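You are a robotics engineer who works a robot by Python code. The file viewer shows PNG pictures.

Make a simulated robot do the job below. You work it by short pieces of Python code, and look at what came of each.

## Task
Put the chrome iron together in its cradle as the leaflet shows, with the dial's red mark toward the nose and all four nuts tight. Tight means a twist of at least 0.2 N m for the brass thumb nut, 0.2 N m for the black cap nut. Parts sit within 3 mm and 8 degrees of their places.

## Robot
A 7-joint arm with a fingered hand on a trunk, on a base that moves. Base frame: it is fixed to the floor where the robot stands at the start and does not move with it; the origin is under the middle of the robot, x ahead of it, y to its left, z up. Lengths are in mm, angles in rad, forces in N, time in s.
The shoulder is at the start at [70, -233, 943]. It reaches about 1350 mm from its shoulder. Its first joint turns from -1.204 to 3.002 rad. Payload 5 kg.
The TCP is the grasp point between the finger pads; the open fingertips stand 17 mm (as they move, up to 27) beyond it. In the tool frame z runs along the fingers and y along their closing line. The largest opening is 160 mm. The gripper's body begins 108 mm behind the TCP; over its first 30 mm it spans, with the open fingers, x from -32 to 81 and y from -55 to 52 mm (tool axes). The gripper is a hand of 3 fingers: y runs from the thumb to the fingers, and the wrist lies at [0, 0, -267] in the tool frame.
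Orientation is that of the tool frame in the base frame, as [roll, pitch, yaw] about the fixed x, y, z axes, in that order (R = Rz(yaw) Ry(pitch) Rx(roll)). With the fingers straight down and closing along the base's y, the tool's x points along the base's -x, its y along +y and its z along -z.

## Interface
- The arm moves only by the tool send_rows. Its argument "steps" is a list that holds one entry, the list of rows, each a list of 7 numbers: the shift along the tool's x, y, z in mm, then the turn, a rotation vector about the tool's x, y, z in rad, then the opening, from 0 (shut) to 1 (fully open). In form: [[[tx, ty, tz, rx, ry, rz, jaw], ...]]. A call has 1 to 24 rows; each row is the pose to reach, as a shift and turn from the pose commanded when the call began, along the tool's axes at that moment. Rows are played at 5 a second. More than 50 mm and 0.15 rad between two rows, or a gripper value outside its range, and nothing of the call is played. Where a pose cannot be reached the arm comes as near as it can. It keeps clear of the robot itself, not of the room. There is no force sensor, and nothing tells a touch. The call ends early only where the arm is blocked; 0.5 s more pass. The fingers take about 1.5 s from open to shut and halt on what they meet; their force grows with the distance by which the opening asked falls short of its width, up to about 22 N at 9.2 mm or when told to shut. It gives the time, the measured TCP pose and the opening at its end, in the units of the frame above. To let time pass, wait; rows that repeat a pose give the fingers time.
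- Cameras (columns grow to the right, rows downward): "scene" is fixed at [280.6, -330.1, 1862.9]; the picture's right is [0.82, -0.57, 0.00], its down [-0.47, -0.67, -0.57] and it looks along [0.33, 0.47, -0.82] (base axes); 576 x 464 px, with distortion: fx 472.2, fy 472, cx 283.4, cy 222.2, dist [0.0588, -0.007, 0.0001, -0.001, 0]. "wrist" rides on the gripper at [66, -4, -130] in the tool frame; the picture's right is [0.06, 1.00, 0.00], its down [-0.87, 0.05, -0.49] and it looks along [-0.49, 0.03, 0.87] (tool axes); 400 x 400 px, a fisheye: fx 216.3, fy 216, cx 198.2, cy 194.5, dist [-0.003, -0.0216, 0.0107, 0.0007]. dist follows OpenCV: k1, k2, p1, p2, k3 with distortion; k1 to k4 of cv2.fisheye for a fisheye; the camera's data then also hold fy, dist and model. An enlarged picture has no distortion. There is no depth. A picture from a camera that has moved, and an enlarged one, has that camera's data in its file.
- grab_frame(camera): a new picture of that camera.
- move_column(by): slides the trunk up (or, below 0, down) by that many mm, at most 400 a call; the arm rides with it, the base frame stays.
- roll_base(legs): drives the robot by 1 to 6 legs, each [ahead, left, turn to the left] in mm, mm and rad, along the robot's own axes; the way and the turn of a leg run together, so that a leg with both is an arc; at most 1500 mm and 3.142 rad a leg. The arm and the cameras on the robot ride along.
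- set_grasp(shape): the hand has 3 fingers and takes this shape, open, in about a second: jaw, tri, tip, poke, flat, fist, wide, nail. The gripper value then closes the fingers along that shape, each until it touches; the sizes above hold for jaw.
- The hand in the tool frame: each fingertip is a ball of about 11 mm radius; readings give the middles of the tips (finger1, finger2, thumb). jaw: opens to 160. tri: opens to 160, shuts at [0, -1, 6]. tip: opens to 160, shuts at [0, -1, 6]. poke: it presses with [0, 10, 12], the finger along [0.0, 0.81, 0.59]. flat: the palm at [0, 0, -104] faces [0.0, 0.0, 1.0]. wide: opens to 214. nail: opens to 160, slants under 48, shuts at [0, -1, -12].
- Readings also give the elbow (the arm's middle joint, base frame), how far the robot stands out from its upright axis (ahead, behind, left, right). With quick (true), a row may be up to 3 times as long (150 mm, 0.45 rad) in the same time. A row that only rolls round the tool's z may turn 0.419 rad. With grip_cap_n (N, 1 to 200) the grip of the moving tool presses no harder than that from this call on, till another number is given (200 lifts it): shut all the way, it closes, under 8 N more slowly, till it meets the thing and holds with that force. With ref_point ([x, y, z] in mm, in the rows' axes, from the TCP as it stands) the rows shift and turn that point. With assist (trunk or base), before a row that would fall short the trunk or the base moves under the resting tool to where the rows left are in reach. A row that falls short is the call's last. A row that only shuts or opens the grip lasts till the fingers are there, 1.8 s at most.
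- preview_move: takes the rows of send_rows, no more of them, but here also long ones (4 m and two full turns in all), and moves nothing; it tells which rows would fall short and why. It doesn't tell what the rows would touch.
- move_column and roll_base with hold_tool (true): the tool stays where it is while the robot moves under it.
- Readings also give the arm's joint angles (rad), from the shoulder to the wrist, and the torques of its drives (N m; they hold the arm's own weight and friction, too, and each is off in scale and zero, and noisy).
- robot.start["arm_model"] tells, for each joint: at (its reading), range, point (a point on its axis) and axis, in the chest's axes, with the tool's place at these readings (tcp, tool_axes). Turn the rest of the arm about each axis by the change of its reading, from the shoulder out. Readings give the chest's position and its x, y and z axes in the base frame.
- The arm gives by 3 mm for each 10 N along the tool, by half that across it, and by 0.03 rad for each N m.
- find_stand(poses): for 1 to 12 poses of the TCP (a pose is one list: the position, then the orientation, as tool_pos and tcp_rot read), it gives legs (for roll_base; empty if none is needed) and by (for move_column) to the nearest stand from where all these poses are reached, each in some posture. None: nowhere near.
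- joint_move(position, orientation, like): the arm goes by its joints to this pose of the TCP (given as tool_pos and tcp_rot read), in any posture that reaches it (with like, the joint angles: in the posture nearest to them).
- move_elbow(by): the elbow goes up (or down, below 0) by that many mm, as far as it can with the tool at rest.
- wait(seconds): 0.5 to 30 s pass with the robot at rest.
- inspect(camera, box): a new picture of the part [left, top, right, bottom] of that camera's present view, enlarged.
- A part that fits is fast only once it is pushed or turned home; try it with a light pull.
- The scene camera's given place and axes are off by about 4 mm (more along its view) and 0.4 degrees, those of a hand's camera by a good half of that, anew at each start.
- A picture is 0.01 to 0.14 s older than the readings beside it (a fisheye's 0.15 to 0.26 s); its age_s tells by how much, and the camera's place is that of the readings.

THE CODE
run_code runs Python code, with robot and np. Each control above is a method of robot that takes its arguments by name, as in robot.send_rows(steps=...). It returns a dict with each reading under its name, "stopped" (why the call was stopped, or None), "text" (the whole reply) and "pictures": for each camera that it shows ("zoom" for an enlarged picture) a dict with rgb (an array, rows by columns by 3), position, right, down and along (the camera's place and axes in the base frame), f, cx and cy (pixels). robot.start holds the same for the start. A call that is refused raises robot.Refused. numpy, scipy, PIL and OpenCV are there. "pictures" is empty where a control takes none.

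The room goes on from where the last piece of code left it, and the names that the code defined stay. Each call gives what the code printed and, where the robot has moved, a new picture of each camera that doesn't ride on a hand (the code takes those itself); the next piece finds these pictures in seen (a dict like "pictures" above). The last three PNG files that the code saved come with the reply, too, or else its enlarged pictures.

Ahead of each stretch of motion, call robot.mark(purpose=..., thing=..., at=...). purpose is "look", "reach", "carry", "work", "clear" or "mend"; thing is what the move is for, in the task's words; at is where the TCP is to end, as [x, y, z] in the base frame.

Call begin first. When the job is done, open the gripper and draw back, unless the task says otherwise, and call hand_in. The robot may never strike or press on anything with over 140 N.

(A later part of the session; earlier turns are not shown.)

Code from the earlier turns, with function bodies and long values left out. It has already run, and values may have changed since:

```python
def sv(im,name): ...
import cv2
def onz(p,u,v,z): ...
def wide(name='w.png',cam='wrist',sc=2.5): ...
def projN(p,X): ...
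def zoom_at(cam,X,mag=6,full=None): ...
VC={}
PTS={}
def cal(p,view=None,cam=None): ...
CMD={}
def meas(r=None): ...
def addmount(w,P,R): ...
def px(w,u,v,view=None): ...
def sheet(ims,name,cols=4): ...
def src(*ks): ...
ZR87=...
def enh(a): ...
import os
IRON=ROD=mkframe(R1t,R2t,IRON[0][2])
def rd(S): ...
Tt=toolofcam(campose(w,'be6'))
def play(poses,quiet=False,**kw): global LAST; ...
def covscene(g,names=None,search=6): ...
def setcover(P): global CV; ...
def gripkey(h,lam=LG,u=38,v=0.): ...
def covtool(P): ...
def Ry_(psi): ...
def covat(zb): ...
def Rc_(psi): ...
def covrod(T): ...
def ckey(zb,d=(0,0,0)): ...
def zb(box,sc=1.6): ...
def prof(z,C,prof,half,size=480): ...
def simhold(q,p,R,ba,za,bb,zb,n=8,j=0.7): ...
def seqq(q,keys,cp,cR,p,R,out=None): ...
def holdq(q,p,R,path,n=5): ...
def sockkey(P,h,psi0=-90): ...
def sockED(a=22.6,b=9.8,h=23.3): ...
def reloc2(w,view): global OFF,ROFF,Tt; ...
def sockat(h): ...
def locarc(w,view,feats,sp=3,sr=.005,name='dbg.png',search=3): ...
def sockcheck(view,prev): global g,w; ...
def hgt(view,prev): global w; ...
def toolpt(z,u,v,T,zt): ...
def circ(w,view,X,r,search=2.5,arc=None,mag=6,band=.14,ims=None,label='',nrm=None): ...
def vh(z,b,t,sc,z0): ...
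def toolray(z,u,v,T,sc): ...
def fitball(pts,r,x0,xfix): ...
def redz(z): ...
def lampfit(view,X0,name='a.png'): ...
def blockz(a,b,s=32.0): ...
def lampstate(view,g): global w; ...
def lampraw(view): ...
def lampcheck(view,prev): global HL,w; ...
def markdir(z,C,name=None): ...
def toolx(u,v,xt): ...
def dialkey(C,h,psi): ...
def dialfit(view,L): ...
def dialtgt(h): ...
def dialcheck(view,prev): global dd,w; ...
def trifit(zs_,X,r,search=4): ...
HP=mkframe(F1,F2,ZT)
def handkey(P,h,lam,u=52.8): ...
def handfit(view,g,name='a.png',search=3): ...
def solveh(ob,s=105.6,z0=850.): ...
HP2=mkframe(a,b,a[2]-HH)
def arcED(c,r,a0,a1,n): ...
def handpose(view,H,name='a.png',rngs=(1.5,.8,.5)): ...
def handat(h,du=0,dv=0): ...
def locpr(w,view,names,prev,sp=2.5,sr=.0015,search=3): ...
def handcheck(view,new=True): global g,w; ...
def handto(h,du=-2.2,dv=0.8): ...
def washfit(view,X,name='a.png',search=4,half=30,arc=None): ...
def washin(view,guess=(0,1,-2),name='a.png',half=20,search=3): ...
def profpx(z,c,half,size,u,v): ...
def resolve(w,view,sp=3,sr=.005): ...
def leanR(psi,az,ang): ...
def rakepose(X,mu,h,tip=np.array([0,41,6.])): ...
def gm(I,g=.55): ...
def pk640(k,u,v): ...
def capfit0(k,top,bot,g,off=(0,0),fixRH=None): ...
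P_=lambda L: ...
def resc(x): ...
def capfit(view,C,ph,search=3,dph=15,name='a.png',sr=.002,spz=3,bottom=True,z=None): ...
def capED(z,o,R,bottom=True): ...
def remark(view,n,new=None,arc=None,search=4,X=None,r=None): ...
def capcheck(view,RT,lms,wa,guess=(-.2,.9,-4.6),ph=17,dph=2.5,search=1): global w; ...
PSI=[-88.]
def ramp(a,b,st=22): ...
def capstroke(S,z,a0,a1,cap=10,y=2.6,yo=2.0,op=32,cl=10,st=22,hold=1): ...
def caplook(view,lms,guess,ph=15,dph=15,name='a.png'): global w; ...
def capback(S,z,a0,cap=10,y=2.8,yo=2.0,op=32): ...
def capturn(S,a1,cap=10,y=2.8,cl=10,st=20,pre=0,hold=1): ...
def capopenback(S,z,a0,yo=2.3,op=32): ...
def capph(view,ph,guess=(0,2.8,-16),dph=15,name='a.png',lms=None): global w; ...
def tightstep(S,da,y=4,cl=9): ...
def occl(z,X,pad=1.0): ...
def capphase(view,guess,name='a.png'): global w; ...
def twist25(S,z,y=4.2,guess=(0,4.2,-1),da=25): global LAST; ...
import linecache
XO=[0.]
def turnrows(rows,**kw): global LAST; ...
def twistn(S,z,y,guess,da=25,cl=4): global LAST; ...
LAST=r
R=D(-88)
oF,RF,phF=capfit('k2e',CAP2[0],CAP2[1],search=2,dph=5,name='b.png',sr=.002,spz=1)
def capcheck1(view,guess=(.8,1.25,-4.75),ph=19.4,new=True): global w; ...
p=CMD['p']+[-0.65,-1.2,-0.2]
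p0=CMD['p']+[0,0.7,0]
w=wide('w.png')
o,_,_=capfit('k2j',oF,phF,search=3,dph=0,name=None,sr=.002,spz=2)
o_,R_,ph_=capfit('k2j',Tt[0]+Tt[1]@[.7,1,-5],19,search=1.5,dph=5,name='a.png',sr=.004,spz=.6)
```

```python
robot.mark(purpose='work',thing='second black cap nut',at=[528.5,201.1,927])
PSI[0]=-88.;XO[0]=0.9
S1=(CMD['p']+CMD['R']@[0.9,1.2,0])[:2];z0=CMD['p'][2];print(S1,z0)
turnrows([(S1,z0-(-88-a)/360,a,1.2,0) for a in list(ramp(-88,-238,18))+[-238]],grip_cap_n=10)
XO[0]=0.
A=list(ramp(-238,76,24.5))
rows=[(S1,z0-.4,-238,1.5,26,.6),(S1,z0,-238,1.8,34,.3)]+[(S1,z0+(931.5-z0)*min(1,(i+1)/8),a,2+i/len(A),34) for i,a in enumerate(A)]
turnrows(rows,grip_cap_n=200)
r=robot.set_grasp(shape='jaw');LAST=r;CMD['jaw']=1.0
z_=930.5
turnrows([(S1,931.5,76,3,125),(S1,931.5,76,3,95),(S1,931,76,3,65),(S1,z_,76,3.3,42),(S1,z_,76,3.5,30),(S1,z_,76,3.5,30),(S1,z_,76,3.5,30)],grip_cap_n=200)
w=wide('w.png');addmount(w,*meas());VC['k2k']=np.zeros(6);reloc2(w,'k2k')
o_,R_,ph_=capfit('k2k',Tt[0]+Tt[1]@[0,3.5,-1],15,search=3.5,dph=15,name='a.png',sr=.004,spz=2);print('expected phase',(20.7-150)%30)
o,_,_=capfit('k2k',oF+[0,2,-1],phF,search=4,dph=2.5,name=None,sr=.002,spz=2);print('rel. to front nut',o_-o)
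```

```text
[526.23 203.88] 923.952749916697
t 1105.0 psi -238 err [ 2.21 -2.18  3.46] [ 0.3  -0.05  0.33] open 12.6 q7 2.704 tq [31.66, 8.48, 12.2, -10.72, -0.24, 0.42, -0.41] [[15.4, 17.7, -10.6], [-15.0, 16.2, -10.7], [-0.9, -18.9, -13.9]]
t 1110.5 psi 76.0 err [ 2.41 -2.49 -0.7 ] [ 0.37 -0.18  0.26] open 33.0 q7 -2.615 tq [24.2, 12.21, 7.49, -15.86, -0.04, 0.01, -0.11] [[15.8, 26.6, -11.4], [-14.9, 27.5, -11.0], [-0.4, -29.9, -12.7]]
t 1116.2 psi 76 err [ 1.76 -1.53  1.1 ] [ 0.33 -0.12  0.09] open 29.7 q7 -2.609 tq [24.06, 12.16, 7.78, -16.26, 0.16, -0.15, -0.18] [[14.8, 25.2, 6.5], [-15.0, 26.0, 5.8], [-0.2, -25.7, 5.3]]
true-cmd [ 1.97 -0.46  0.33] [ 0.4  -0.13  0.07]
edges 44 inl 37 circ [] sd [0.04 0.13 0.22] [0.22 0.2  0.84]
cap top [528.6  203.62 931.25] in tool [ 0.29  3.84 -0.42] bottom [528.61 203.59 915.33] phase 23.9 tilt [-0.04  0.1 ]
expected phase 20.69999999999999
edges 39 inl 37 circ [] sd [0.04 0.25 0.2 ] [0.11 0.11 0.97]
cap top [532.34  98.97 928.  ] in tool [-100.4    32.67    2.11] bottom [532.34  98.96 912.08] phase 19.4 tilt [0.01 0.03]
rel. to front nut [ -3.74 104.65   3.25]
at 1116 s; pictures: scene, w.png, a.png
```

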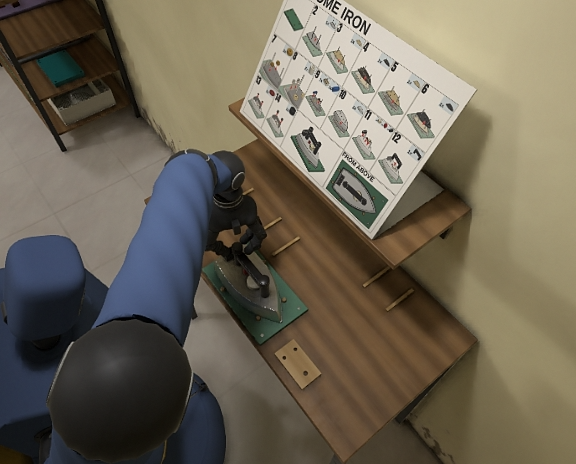

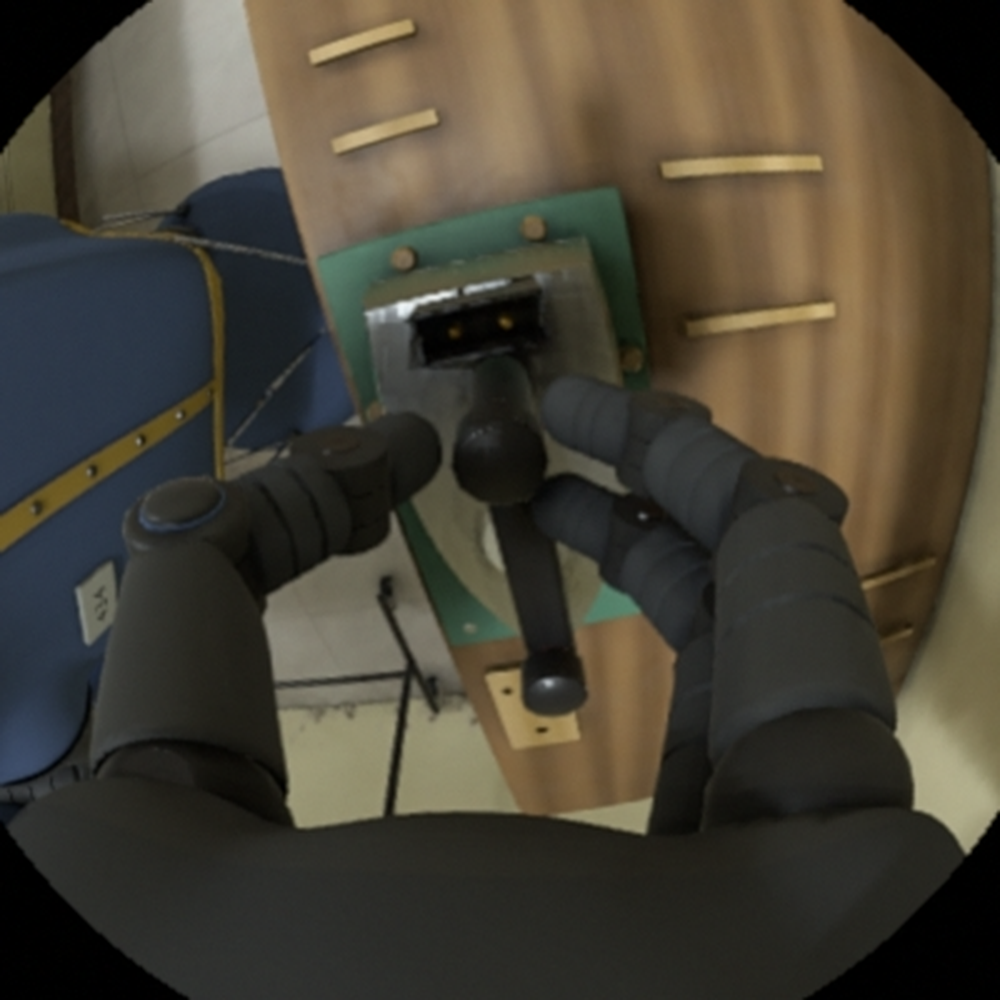

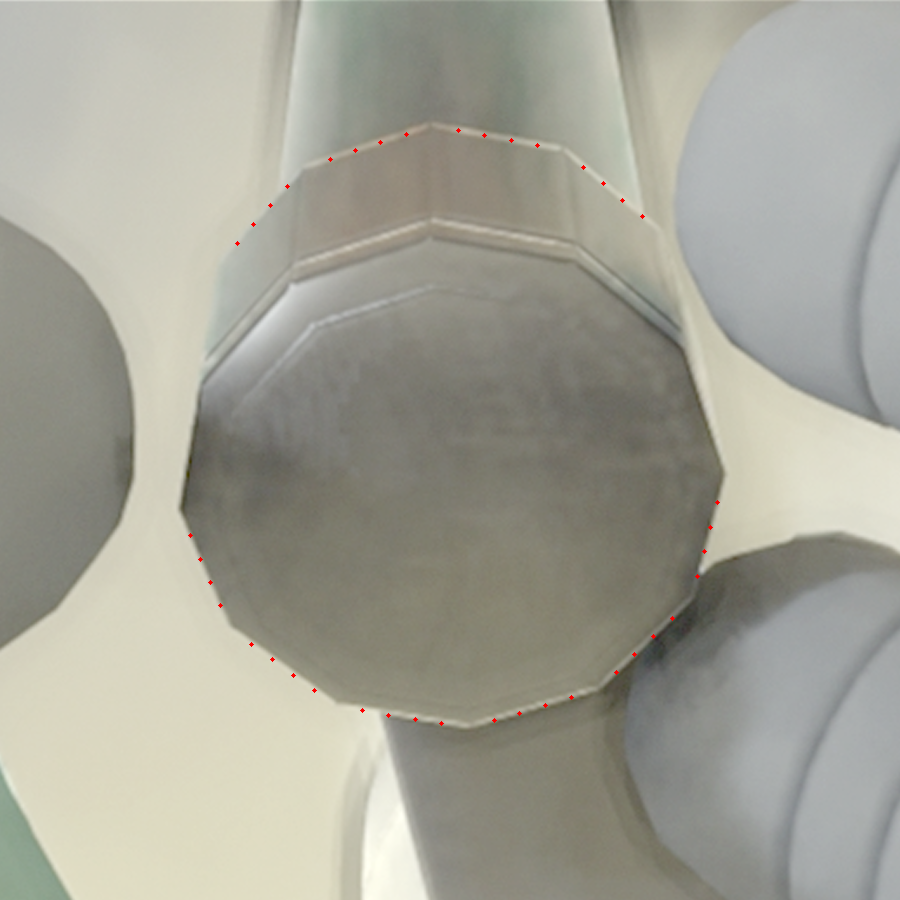

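```python
ims=[]
turnrows([(S1,z_,76,3.5,23),(S1,z_,76,3.5,16)]+[(S1,z_,76,3.5,10)]+[(S1,z_-(76-a)/360,a,3.5,10) for a in list(ramp(76,-238,22))+[-238]],grip_cap_n=10)
ims.append(capphase('t',(0,3.5,-.8))[1]);print('in hand at start',(23.9-76)%30)
capback(S1,929.5,76,y=3.5,yo=3.3,op=32)
capturn(S1,-238,y=3.5,st=22,pre=1)
ims.append(capphase('t',(0,3.5,-.8))[1])
sheet(ims,'a.png',3)
```

```text
t 1122.7 psi -238 err [ 1.93 -1.03  1.37] [0.16 0.06 0.15] open 16.8 q7 2.709 tq [33.97, 11.32, 15.2, -16.27, 0.08, -0.54, -0.15] [[15.0, 17.4, 5.6], [-15.2, 18.0, 6.1], [0.6, -18.6, 4.4]]
true-cmd [ 0.93 -0.57  0.62] [0.2  0.1  0.16]
psi 122.2 phase 16.0 in hand 13.8 score 3.48 min 3.02 tool [-0.28  3.56 -0.8 ]
in hand at start 7.899999999999999
t 1129.0 psi 76 err [ 1.26 -1.03  1.3 ] [ 0.27 -0.1   0.32] open 24.0 q7 -2.606 tq [24.28, 13.44, 6.91, -16.97, -0.18, -0.06, -0.18] [[14.9, 19.7, 4.8], [-14.9, 20.5, 5.3], [-0.1, -21.0, 3.2]]
t 1133.1 psi -238 err [ 1.73 -1.93  1.47] [-0.    0.11  0.33] open 18.4 q7 2.71 tq [32.95, 10.45, 12.88, -14.23, -0.11, -0.63, -0.16] [[14.7, 17.3, 5.5], [-14.7, 19.0, 6.1], [1.1, -18.7, 3.3]]
true-cmd [ 2.08 -0.04  1.46] [0.03 0.13 0.18]
psi 122.2 phase 7.0 in hand 4.8 score 3.52 min 2.97 tool [ 0.23  3.88 -0.8 ]
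at 1133 s; pictures: scene, a.png
```

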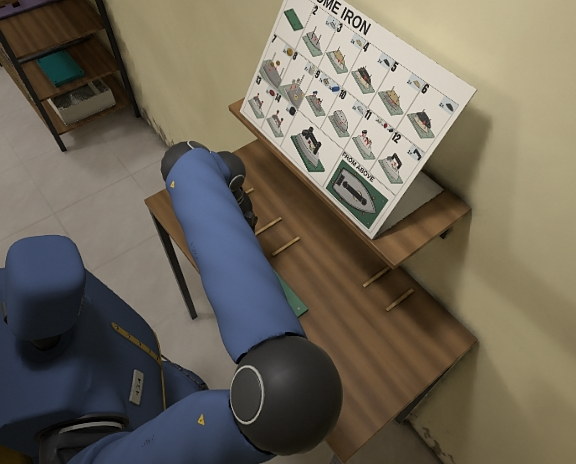

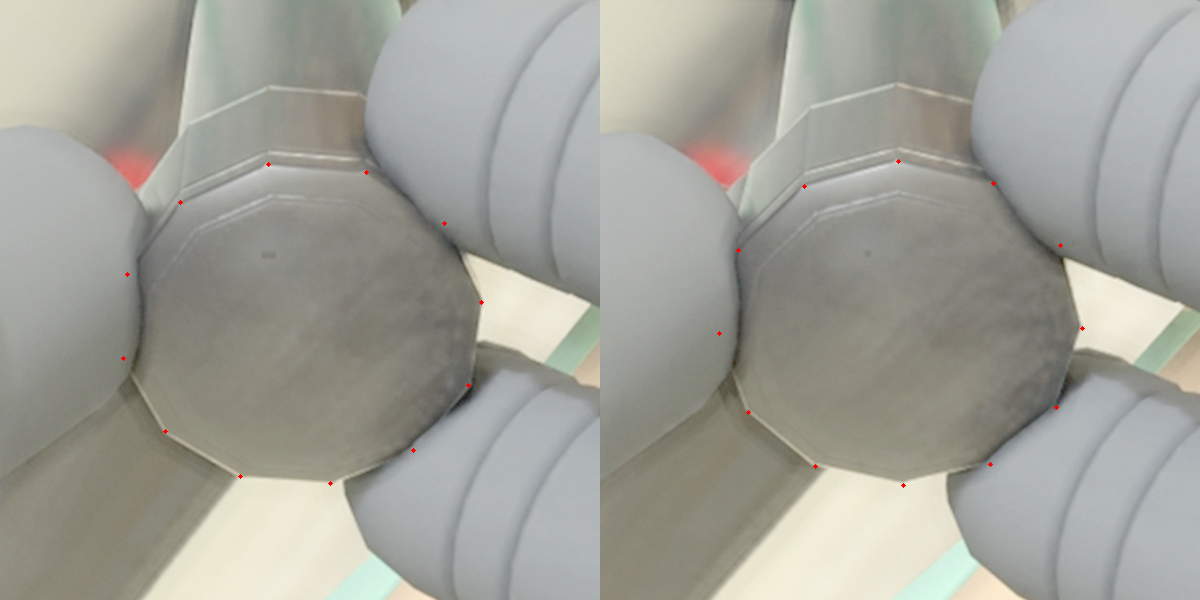

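```python
ims=[]
for z_ in (928.4,927.4):
    capback(S1,z_,76,y=3.5,yo=3.3,op=32)
    r=capturn(S1,-238,y=3.5,st=22,pre=1)
    ims.append(capphase('t',(0,3.6,-.8))[1])
    if r['joint torques'][6]>-0.03: break
sheet(ims,'a.png',3)
```

```text
t 1139.0 psi 76 err [ 1.06 -2.03  1.4 ] [ 0.2  -0.14  0.38] open 21.2 q7 -2.606 tq [23.43, 13.22, 7.76, -16.72, 0.0, -0.17, -0.15] [[14.6, 19.5, 6.4], [-14.6, 20.0, 6.3], [0.0, -20.1, 4.0]]
t 1143.1 psi -238 err [ 1.23 -1.43  2.07] [-0.03  0.16  0.1 ] open 19.5 q7 2.71 tq [32.59, 11.55, 13.17, -15.29, -0.19, -0.99, -0.09] [[14.4, 17.9, 5.3], [-15.6, 18.6, 4.2], [0.1, -19.3, 3.9]]
true-cmd [ 1.39 -0.23  1.9 ] [0.01 0.09 0.1 ]
psi 122.1 phase 21.0 in hand 18.9 score 3.46 min 2.91 tool [-0.04  4.05 -0.8 ]
t 1149.6 psi 76 err [ 1.66 -2.53  0.7 ] [ 0.35 -0.24  0.37] open 18.6 q7 -2.595 tq [21.52, 11.99, 6.28, -14.49, -0.4, 0.23, -0.14] [[14.9, 20.7, 6.0], [-15.1, 19.0, 5.9], [-0.1, -20.7, 4.1]]
t 1154.0 psi -238 err [ 1.63 -1.53  0.17] [0.08 0.08 0.1 ] open 11.7 q7 2.704 tq [33.97, 9.59, 13.86, -13.54, 0.37, -0.09, -0.16] [[15.5, 15.0, 6.3], [-15.1, 15.4, 5.8], [0.0, -15.6, 3.5]]
true-cmd [ 1.69 -0.47 -0.61] [0.13 0.1  0.11]
psi 122.1 phase 24.0 in hand 21.9 score 3.59 min 3.12 tool [ 0.25  4.7  -0.8 ]
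at 1154 s; pictures: scene, a.png
```

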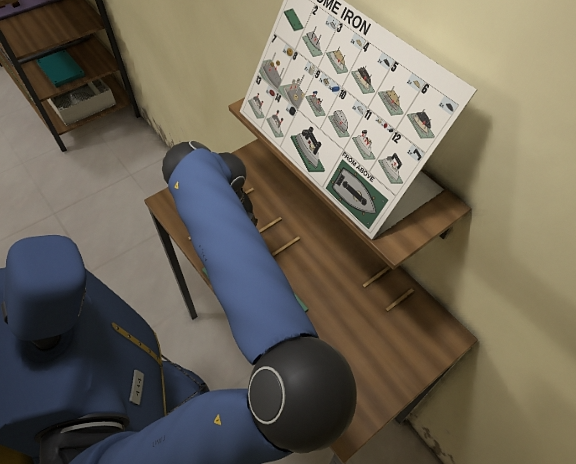

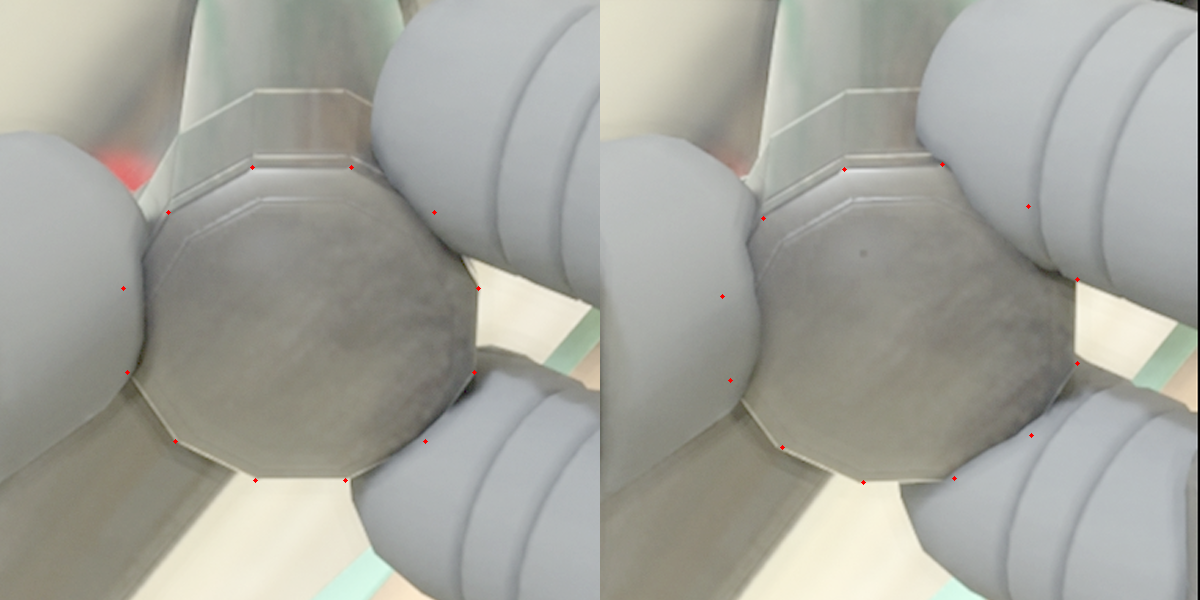

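```python
z_=926.0
capopenback(S1,z_,-88,yo=3.3,op=32);turnrows([(S1,z_,-88,3.3,32)])
w=wide('w.png');addmount(w,*meas());VC['k2m']=VC['k2i'].copy();reloc2(w,'k2m')
o,_,_=capfit('k2m',oF+[0,1,0],phF,search=3,dph=2.5,name=None,sr=.002,spz=2)
o_,R_,ph_=capfit('k2m',Tt[0]+Tt[1]@[0,3.5,-1],15,search=3,dph=15,name='a.png',sr=.004,spz=2);print('rel. to front nut',o_-o)
```

```text
t 1157.8 psi -88 err [ 0.87 -1.9   1.4 ] [0.51 0.28 0.17] open 33.0 q7 0.157 tq [28.6, 11.89, 10.22, -14.65, -0.01, 0.02, -0.14] [[15.0, 26.3, 6.0], [-14.8, 25.7, 6.1], [0.1, -29.6, 4.7]]
t 1158.3 psi -88 err [ 0.57 -1.7   0.4 ] [0.57 0.11 0.11] open 31.9 q7 0.159 tq [28.21, 10.45, 10.54, -15.32, 0.07, -0.13, -0.09] [[15.0, 26.3, 6.0], [-14.8, 25.7, 6.1], [-0.3, -27.5, 4.0]]
true-cmd [ 0.36 -4.07  0.8 ] [ 0.37  0.25 -0.88]
edges 2 inl 2 circ [] sd [0.33 0.42 1.97] [0.11 0.11 5.72]
cap top [527.7   93.35 928.61] in tool [106.49   4.29  -2.49] bottom [527.7   93.35 912.69] phase 21.5 tilt [-0.  0.]
edges 12 inl 10 circ [] sd [0.1  0.37 0.61] [0.23 0.23 1.86]
cap top [523.95 198.28 926.61] in tool [1.52 5.98 0.2 ] bottom [523.95 198.28 910.69] phase 18.2 tilt [-0.02  0.  ]
rel. to front nut [ -3.75 104.93  -1.99]
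at 1158 s; pictures: scene, w.png, a.png
```

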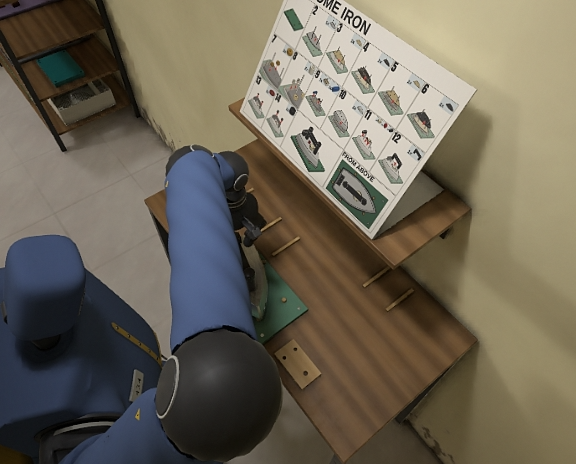

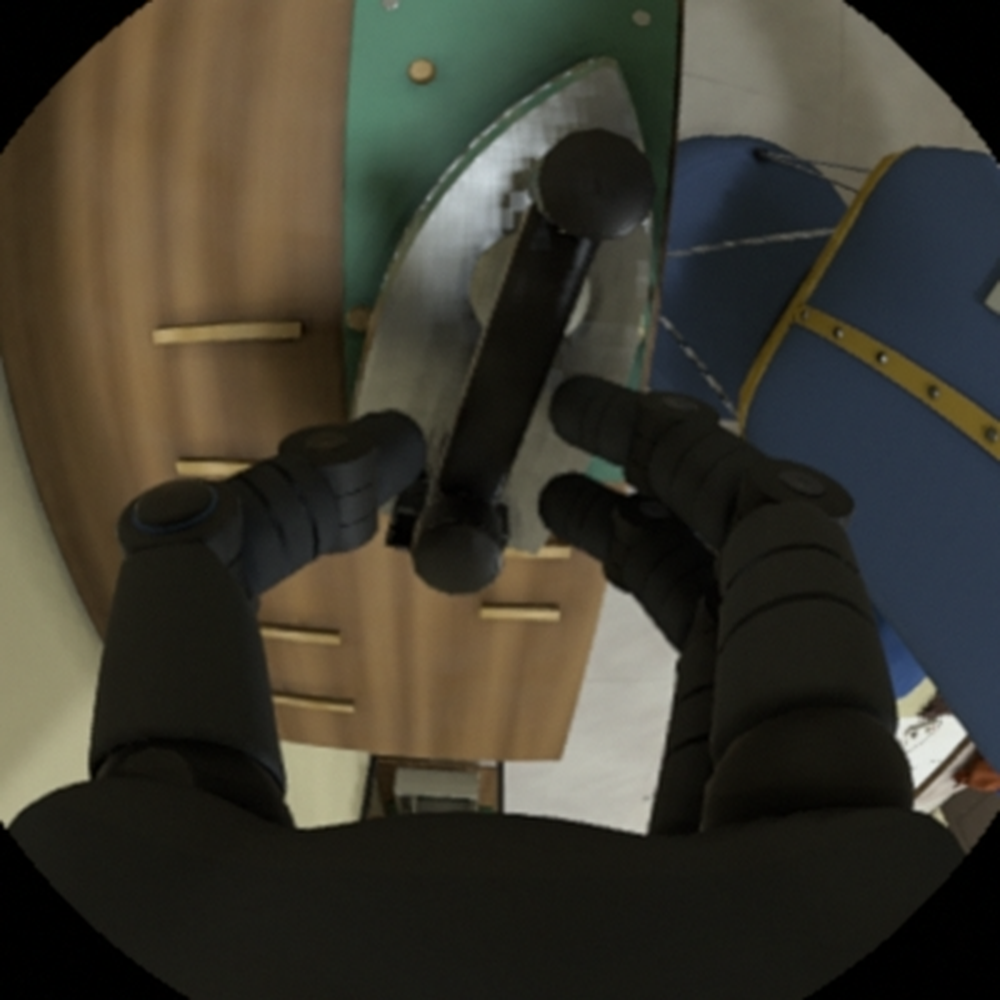

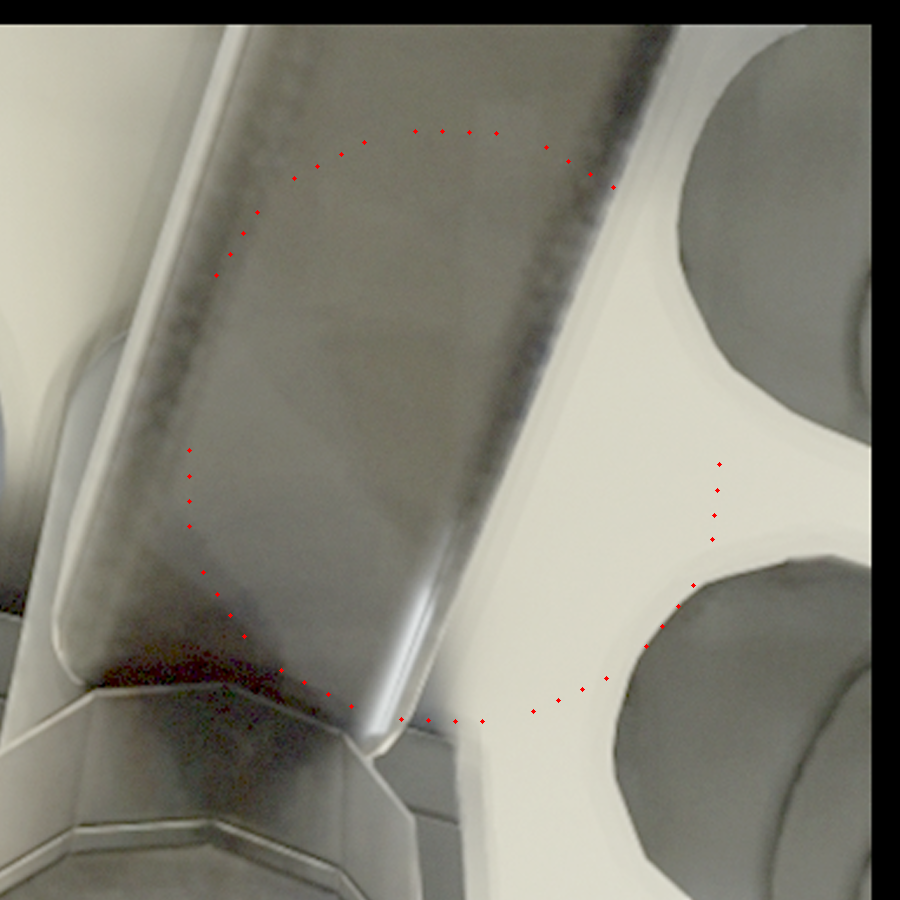

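```python
print(LAST['text'])
w=wide('w.png')
zs=robot.inspect(camera='scene',box=[196,226,326,356])['pictures']['zoom'];sv(gm(cv2.resize(zs['rgb'],None,fx=2.2,fy=2.2,interpolation=cv2.INTER_CUBIC),.75),'a.png')
zz=robot.inspect(camera='wrist',box=[110,0,300,190])['pictures']['zoom'];sv(gm(cv2.resize(zz['rgb'],(1200,1200),interpolation=cv2.INTER_CUBIC),.7),'b.png')
```

```text
clock: 1158.3
tool_pos: [530.1, 202.3, 926.4]
tcp_rot: [3.14, 0.01, -1.534]
opening: 31.9
shape: jaw
fingertips: [[15.0, 26.3, 6.0], [-14.8, 25.7, 6.1], [-0.3, -27.5, 4.0]]
joint angles: [2.621, 0.124, -1.742, 2.047, -0.925, 0.887, 0.159]
joint torques: [28.21, 10.45, 10.54, -15.32, 0.07, -0.13, -0.09]
elbow: [304.9, -187.9, 1382.3]
joints allow a turn about the tool's z of: [2.967, -3.316]
trunk travel left (down, up): [-290.0, 650.0]
robot x, y, heading: [76.7, 188.7, -0.376]
stands out: [500.0, 280.0, 280.0, 354.0]
chest position: [75.0, 188.3, 898.8]
chest axes: [[0.9299, -0.3677, -0.0029], [0.3677, 0.9299, 0.0014], [0.0022, -0.0024, 1.0]]
at 1158 s; pictures: w.png, a.png, b.png
```

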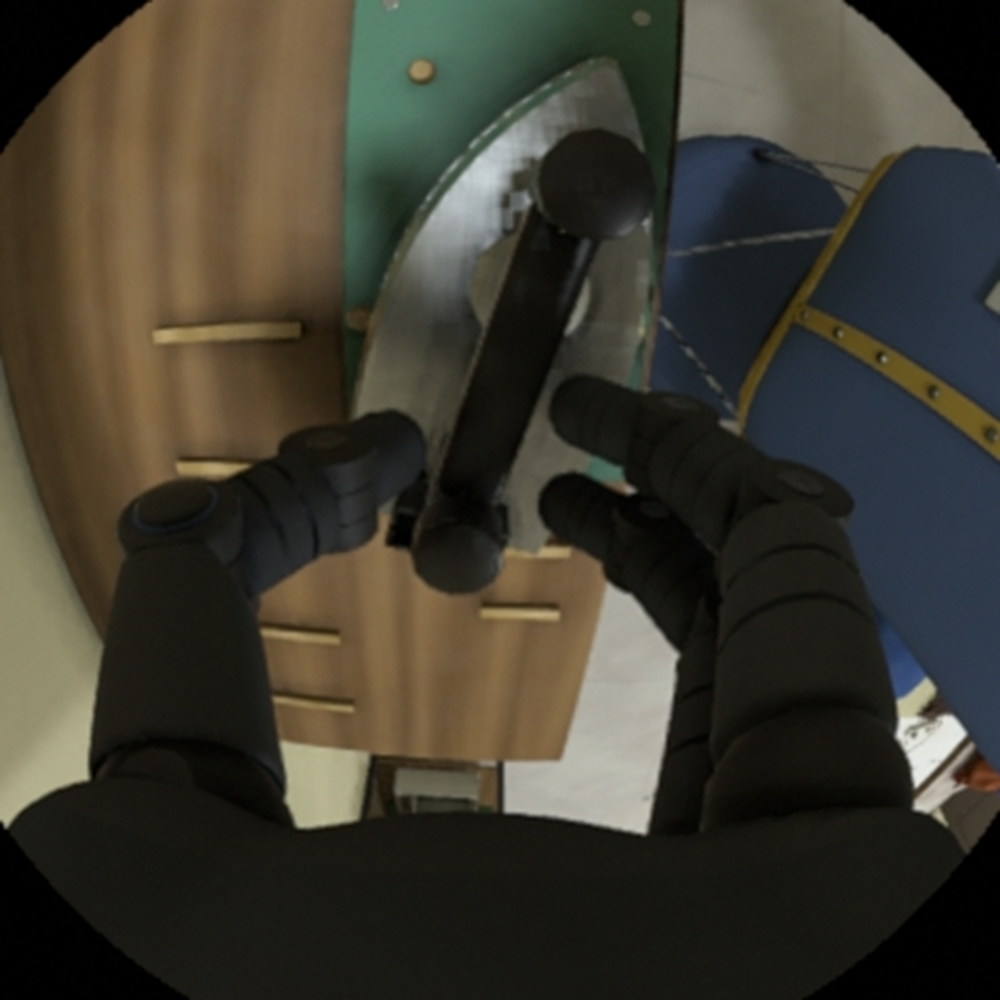

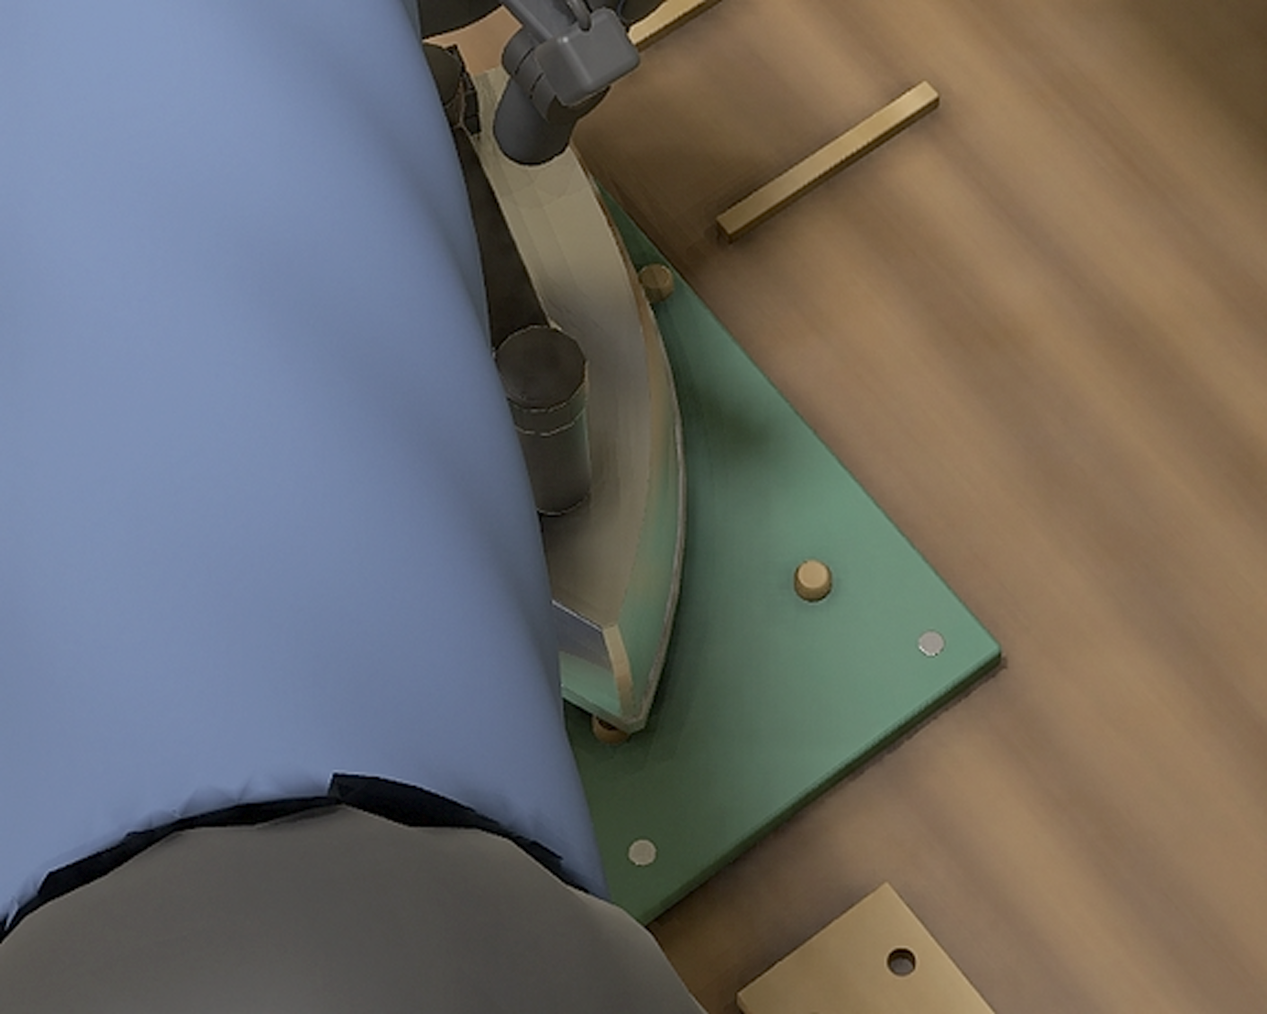

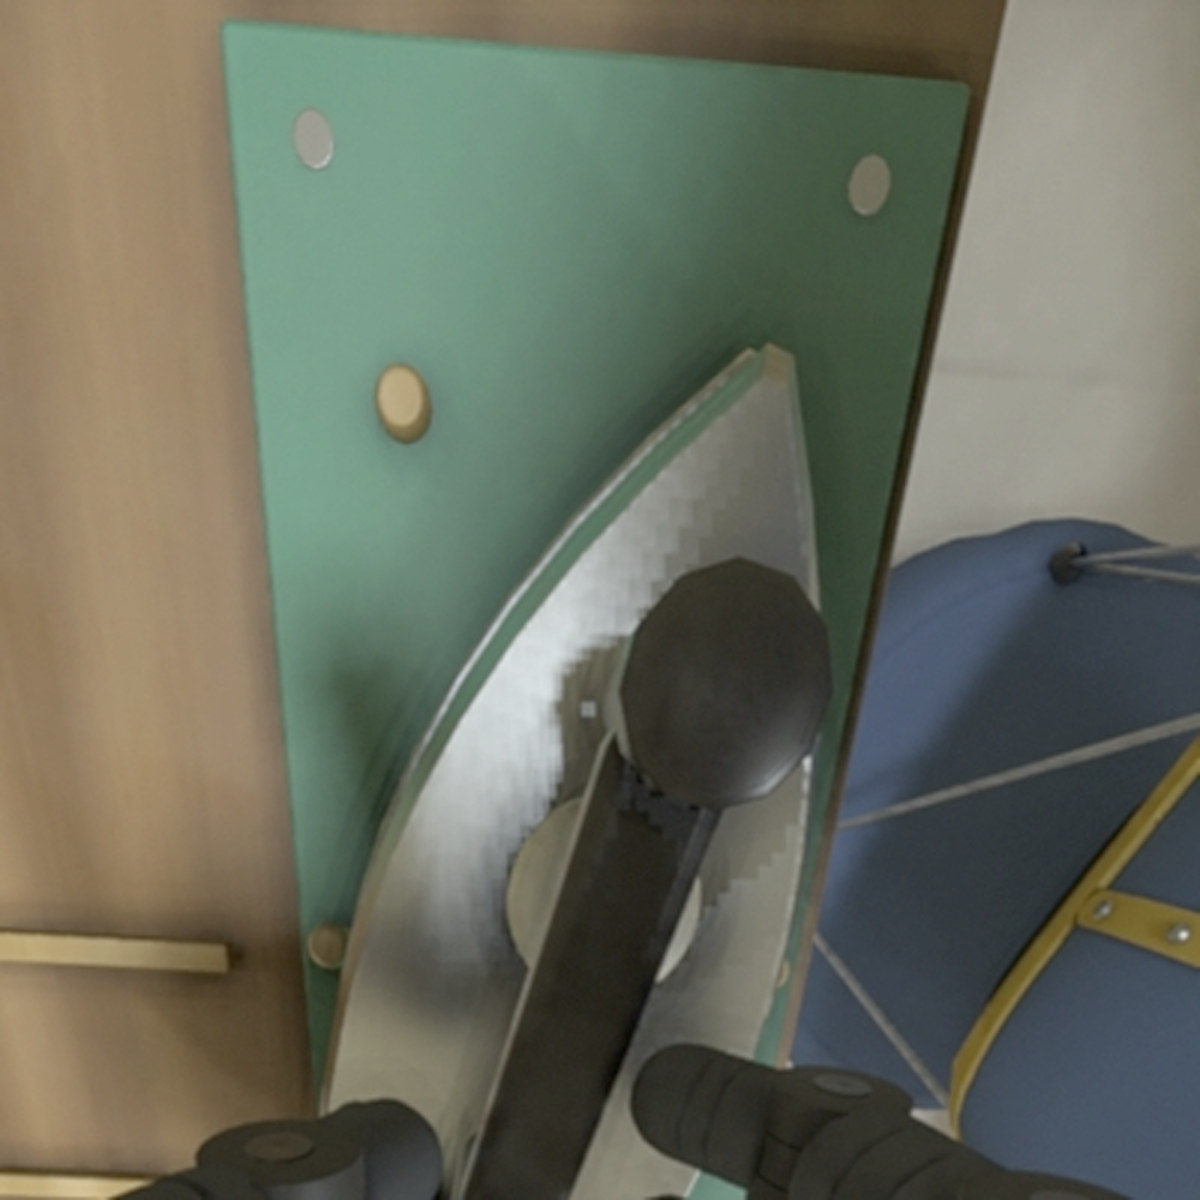

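```python
VC['m1']=np.zeros(6);locarc(w,'m1',dict(sF2=None,sN2=None),search=5)
print({k:np.round(PTS[k],1).tolist() for k in ('sF','sN','sF2','sN2','spF','spN','lampP','dialP')})
print(IRON if 'IRON' in globals() else None);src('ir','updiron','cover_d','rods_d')
res_={}
for nm,uv in (('front',(597,183)),('rear',(457,556))):
    best=None
    for zt in (930,936,942):
        X=onz(*px(w,*uv,'m1'),zt);z=cal(zoom_at('wrist',X-[0,0,4],mag=6,full=cal(w,'m1')),'m1')
        o,R_,ph=capfit('m1',X,15,search=3,dph=15,name='a.png' if nm=='front' else 'b.png',sr=.03,spz=6,z=z)
    res_[nm]=(o,R_,ph)
```

```text
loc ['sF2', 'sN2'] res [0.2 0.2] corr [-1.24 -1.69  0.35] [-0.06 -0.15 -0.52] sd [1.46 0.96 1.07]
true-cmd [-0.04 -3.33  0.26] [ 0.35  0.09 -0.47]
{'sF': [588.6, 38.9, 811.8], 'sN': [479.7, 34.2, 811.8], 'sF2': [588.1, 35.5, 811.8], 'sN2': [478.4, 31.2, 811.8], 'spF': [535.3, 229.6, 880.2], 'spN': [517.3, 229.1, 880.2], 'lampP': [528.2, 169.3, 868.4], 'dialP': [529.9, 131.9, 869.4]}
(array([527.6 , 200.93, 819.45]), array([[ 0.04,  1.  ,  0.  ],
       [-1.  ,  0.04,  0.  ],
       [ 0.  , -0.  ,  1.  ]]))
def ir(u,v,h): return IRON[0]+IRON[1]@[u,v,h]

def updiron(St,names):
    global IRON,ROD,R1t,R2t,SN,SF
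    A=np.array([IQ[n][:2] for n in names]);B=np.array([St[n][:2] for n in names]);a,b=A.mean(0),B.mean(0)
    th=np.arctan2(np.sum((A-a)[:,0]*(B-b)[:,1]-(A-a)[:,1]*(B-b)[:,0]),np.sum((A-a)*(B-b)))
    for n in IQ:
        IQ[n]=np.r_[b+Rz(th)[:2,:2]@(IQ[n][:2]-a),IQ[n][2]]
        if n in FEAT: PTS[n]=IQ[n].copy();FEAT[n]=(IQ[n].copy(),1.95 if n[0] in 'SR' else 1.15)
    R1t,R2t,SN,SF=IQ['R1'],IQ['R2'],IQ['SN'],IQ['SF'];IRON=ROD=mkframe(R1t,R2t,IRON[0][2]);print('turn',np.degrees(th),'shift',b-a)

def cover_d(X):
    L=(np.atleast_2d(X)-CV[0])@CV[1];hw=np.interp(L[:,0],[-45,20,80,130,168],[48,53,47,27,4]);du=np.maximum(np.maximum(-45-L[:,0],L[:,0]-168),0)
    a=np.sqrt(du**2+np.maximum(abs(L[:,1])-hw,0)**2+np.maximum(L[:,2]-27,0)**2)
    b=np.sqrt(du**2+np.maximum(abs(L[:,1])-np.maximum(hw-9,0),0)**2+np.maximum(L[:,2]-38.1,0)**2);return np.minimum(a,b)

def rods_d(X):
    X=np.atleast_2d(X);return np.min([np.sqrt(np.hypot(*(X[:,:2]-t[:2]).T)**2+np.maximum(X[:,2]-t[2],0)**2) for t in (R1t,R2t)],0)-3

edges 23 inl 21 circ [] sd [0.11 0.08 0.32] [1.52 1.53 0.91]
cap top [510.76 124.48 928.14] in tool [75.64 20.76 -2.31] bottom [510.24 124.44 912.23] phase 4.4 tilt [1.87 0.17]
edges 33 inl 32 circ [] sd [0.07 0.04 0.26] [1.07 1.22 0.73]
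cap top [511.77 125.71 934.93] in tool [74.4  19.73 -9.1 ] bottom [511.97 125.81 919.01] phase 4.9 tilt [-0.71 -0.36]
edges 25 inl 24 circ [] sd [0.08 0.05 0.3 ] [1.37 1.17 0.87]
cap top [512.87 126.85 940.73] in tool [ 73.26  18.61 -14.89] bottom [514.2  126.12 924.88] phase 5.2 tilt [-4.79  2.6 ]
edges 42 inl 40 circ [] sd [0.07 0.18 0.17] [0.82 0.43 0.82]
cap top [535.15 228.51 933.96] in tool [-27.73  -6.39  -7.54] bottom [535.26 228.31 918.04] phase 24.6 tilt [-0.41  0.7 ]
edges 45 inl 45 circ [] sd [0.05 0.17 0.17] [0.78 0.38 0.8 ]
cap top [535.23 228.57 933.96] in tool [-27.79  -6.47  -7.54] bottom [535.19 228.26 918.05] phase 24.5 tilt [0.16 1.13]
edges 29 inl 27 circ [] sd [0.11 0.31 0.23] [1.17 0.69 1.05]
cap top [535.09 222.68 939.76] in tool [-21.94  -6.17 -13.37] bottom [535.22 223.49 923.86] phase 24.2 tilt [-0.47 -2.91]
at 1158 s; pictures: dbg.png, a.png, b.png
```

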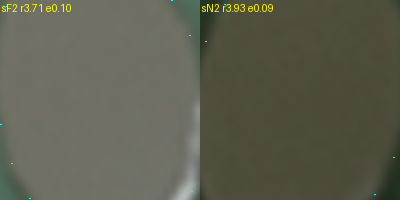

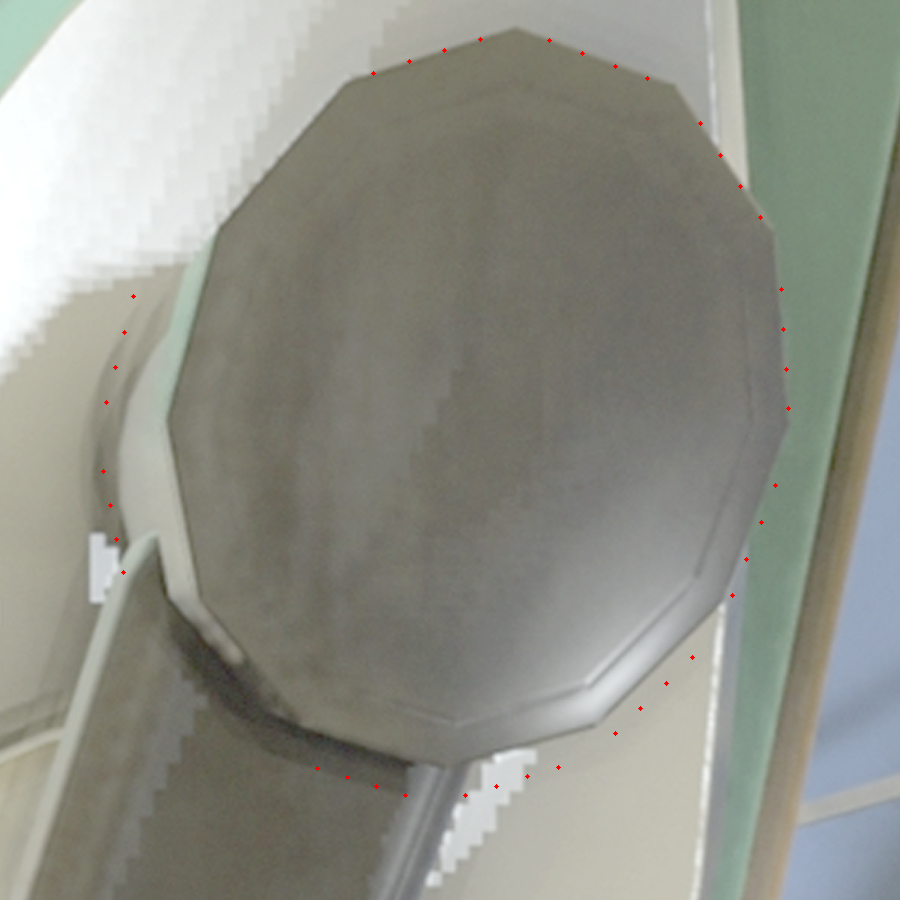

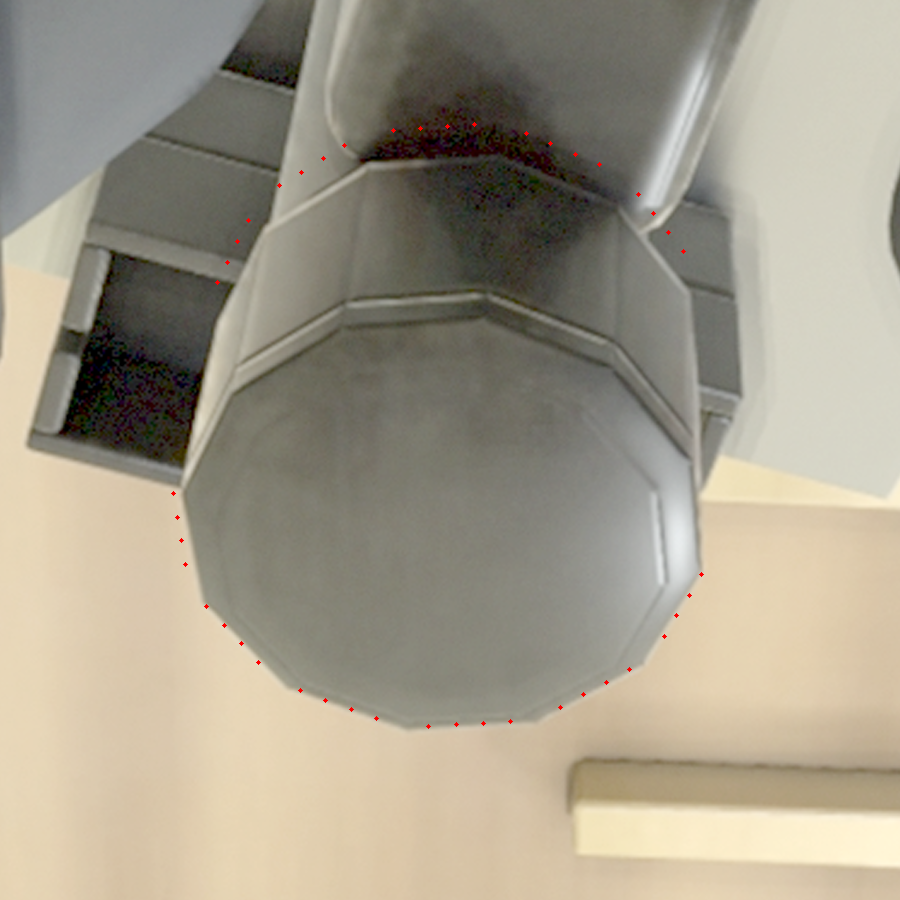

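```python
oFm=np.array([511.77,125.71,934.7]);oRm=np.array([535.2,228.55,934.3])
ks=sorted([k for k in linecache.cache if k.startswith('code')],key=lambda k:int(k[4:]))
hits=[k for k in ks if 'handle' in ''.join(linecache.cache[k][2]).lower()];print(hits)
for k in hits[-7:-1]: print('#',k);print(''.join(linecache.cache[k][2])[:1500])
```

```text
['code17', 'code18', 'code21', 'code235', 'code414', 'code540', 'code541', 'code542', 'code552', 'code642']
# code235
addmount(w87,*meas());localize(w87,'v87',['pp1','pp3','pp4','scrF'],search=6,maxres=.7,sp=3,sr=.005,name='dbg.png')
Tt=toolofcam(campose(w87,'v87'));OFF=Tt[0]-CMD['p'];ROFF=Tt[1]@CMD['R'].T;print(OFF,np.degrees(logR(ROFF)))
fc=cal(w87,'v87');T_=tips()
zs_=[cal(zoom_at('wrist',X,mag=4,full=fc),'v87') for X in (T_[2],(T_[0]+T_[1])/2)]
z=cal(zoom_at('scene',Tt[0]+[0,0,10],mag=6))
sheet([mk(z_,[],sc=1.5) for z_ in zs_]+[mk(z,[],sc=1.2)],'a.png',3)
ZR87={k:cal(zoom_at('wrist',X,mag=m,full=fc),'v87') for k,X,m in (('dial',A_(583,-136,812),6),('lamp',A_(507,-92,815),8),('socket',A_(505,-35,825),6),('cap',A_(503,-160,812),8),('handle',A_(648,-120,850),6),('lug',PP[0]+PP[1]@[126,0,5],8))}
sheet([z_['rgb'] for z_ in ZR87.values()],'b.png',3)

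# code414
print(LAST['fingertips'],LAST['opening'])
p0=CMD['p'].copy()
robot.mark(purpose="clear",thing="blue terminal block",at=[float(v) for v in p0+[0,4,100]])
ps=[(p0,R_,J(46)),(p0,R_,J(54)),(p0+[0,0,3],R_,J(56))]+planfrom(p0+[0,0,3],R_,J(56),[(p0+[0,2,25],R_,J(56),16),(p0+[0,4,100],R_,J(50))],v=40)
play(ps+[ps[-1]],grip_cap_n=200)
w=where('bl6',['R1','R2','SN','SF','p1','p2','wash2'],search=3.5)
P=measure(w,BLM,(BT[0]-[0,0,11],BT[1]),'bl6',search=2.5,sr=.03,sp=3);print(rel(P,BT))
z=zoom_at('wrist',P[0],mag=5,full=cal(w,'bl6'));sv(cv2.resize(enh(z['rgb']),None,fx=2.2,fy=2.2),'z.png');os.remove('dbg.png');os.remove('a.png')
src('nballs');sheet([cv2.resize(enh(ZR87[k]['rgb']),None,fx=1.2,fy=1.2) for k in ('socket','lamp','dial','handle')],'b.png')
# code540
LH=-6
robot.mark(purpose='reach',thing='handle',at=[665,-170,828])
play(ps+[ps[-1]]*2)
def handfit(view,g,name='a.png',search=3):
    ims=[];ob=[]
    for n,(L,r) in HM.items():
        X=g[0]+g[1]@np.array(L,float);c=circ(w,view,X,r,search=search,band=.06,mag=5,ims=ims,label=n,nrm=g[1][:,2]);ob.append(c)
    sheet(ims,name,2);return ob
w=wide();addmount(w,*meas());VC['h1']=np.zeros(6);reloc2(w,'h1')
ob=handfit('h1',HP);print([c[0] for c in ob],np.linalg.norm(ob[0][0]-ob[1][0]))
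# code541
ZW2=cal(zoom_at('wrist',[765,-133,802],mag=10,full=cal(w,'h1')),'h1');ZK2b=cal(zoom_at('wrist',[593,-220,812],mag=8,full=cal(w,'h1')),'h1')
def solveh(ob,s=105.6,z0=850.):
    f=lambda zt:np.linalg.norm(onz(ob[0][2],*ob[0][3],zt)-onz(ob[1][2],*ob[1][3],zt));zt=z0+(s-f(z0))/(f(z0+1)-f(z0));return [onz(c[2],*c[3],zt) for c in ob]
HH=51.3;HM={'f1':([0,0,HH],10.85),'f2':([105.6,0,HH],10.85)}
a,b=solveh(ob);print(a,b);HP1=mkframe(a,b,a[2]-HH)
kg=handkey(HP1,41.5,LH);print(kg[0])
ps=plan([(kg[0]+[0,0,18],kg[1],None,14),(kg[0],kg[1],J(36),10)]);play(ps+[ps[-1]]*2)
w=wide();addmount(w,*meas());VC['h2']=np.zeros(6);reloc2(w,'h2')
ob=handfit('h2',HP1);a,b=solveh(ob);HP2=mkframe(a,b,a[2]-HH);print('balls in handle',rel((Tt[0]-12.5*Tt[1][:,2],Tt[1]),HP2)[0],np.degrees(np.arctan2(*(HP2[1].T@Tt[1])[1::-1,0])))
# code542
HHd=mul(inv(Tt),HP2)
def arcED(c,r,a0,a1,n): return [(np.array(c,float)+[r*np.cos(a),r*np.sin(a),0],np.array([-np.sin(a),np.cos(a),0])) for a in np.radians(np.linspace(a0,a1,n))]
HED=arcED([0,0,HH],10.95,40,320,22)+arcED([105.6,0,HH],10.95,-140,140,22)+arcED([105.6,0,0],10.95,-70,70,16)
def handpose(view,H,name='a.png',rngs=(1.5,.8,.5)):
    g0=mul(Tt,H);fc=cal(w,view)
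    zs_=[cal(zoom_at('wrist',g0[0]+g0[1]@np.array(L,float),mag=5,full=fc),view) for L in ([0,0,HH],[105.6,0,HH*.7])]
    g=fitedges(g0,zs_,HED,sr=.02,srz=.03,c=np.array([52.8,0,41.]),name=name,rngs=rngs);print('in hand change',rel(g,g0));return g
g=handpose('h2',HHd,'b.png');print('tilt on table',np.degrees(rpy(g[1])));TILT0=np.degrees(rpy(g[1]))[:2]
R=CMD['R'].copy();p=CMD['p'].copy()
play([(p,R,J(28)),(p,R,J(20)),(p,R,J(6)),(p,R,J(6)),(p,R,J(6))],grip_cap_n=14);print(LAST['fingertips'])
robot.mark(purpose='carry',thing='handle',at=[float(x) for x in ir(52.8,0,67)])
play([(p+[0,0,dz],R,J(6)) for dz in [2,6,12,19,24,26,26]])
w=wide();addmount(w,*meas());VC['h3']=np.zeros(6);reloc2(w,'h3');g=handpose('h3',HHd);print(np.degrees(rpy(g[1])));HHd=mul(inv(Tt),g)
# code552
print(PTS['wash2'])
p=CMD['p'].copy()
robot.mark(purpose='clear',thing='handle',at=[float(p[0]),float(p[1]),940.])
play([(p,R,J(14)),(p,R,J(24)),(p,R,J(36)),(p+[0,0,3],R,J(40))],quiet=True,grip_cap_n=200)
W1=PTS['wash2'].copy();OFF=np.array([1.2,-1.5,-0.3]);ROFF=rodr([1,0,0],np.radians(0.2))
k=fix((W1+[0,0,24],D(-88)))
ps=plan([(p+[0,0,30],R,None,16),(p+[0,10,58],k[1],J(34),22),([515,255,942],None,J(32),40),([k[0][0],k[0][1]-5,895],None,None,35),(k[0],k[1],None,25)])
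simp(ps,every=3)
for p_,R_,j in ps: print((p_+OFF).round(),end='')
at 1158 s; pictures: none, as the robot has not moved
```

```python
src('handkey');print(HP,HP2)
cands={'ZR87':ZR87['handle']}
for nm in ('ZB','ZC','ZE'):
    if 'handle' in globals().get(nm,{}): cands[nm]=globals()[nm]['handle']
print(list(cands))
ims=[]
for nm,z in cands.items():
    I=cv2.resize(gm(enh(z['rgb']),.7),(800,800),interpolation=cv2.INTER_CUBIC).copy();s=800/z['rgb'].shape[0]
    for h,c in ((49.8,(255,0,0)),(39.8,(0,255,0)),(34.8,(0,255,255)),(29.8,(0,0,255))):
        for u_ in np.arange(12,95,6):
            for v_ in (-10,10):
                X=HP2[0]+HP2[1]@[u_,v_,h];q_=(projN(z,X)+.5)*s
                if np.sign(v_)==np.sign((z['position']-HP2[0])@HP2[1][:,1]): cv2.circle(I,(int(q_[0]),int(q_[1])),1,c,-1)
    ims.append(I);print(nm,z['position'])
sheet(ims,'a.png',2)
```

```text
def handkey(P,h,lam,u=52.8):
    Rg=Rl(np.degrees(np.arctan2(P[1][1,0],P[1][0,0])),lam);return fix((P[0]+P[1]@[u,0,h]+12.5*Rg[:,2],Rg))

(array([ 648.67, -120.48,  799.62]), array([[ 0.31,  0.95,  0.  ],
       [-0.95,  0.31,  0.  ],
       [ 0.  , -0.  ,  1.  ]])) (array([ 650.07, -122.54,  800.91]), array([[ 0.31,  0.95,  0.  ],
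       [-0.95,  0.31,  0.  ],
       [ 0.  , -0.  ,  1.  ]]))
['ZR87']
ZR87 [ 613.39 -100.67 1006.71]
at 1158 s; pictures: a.png
```

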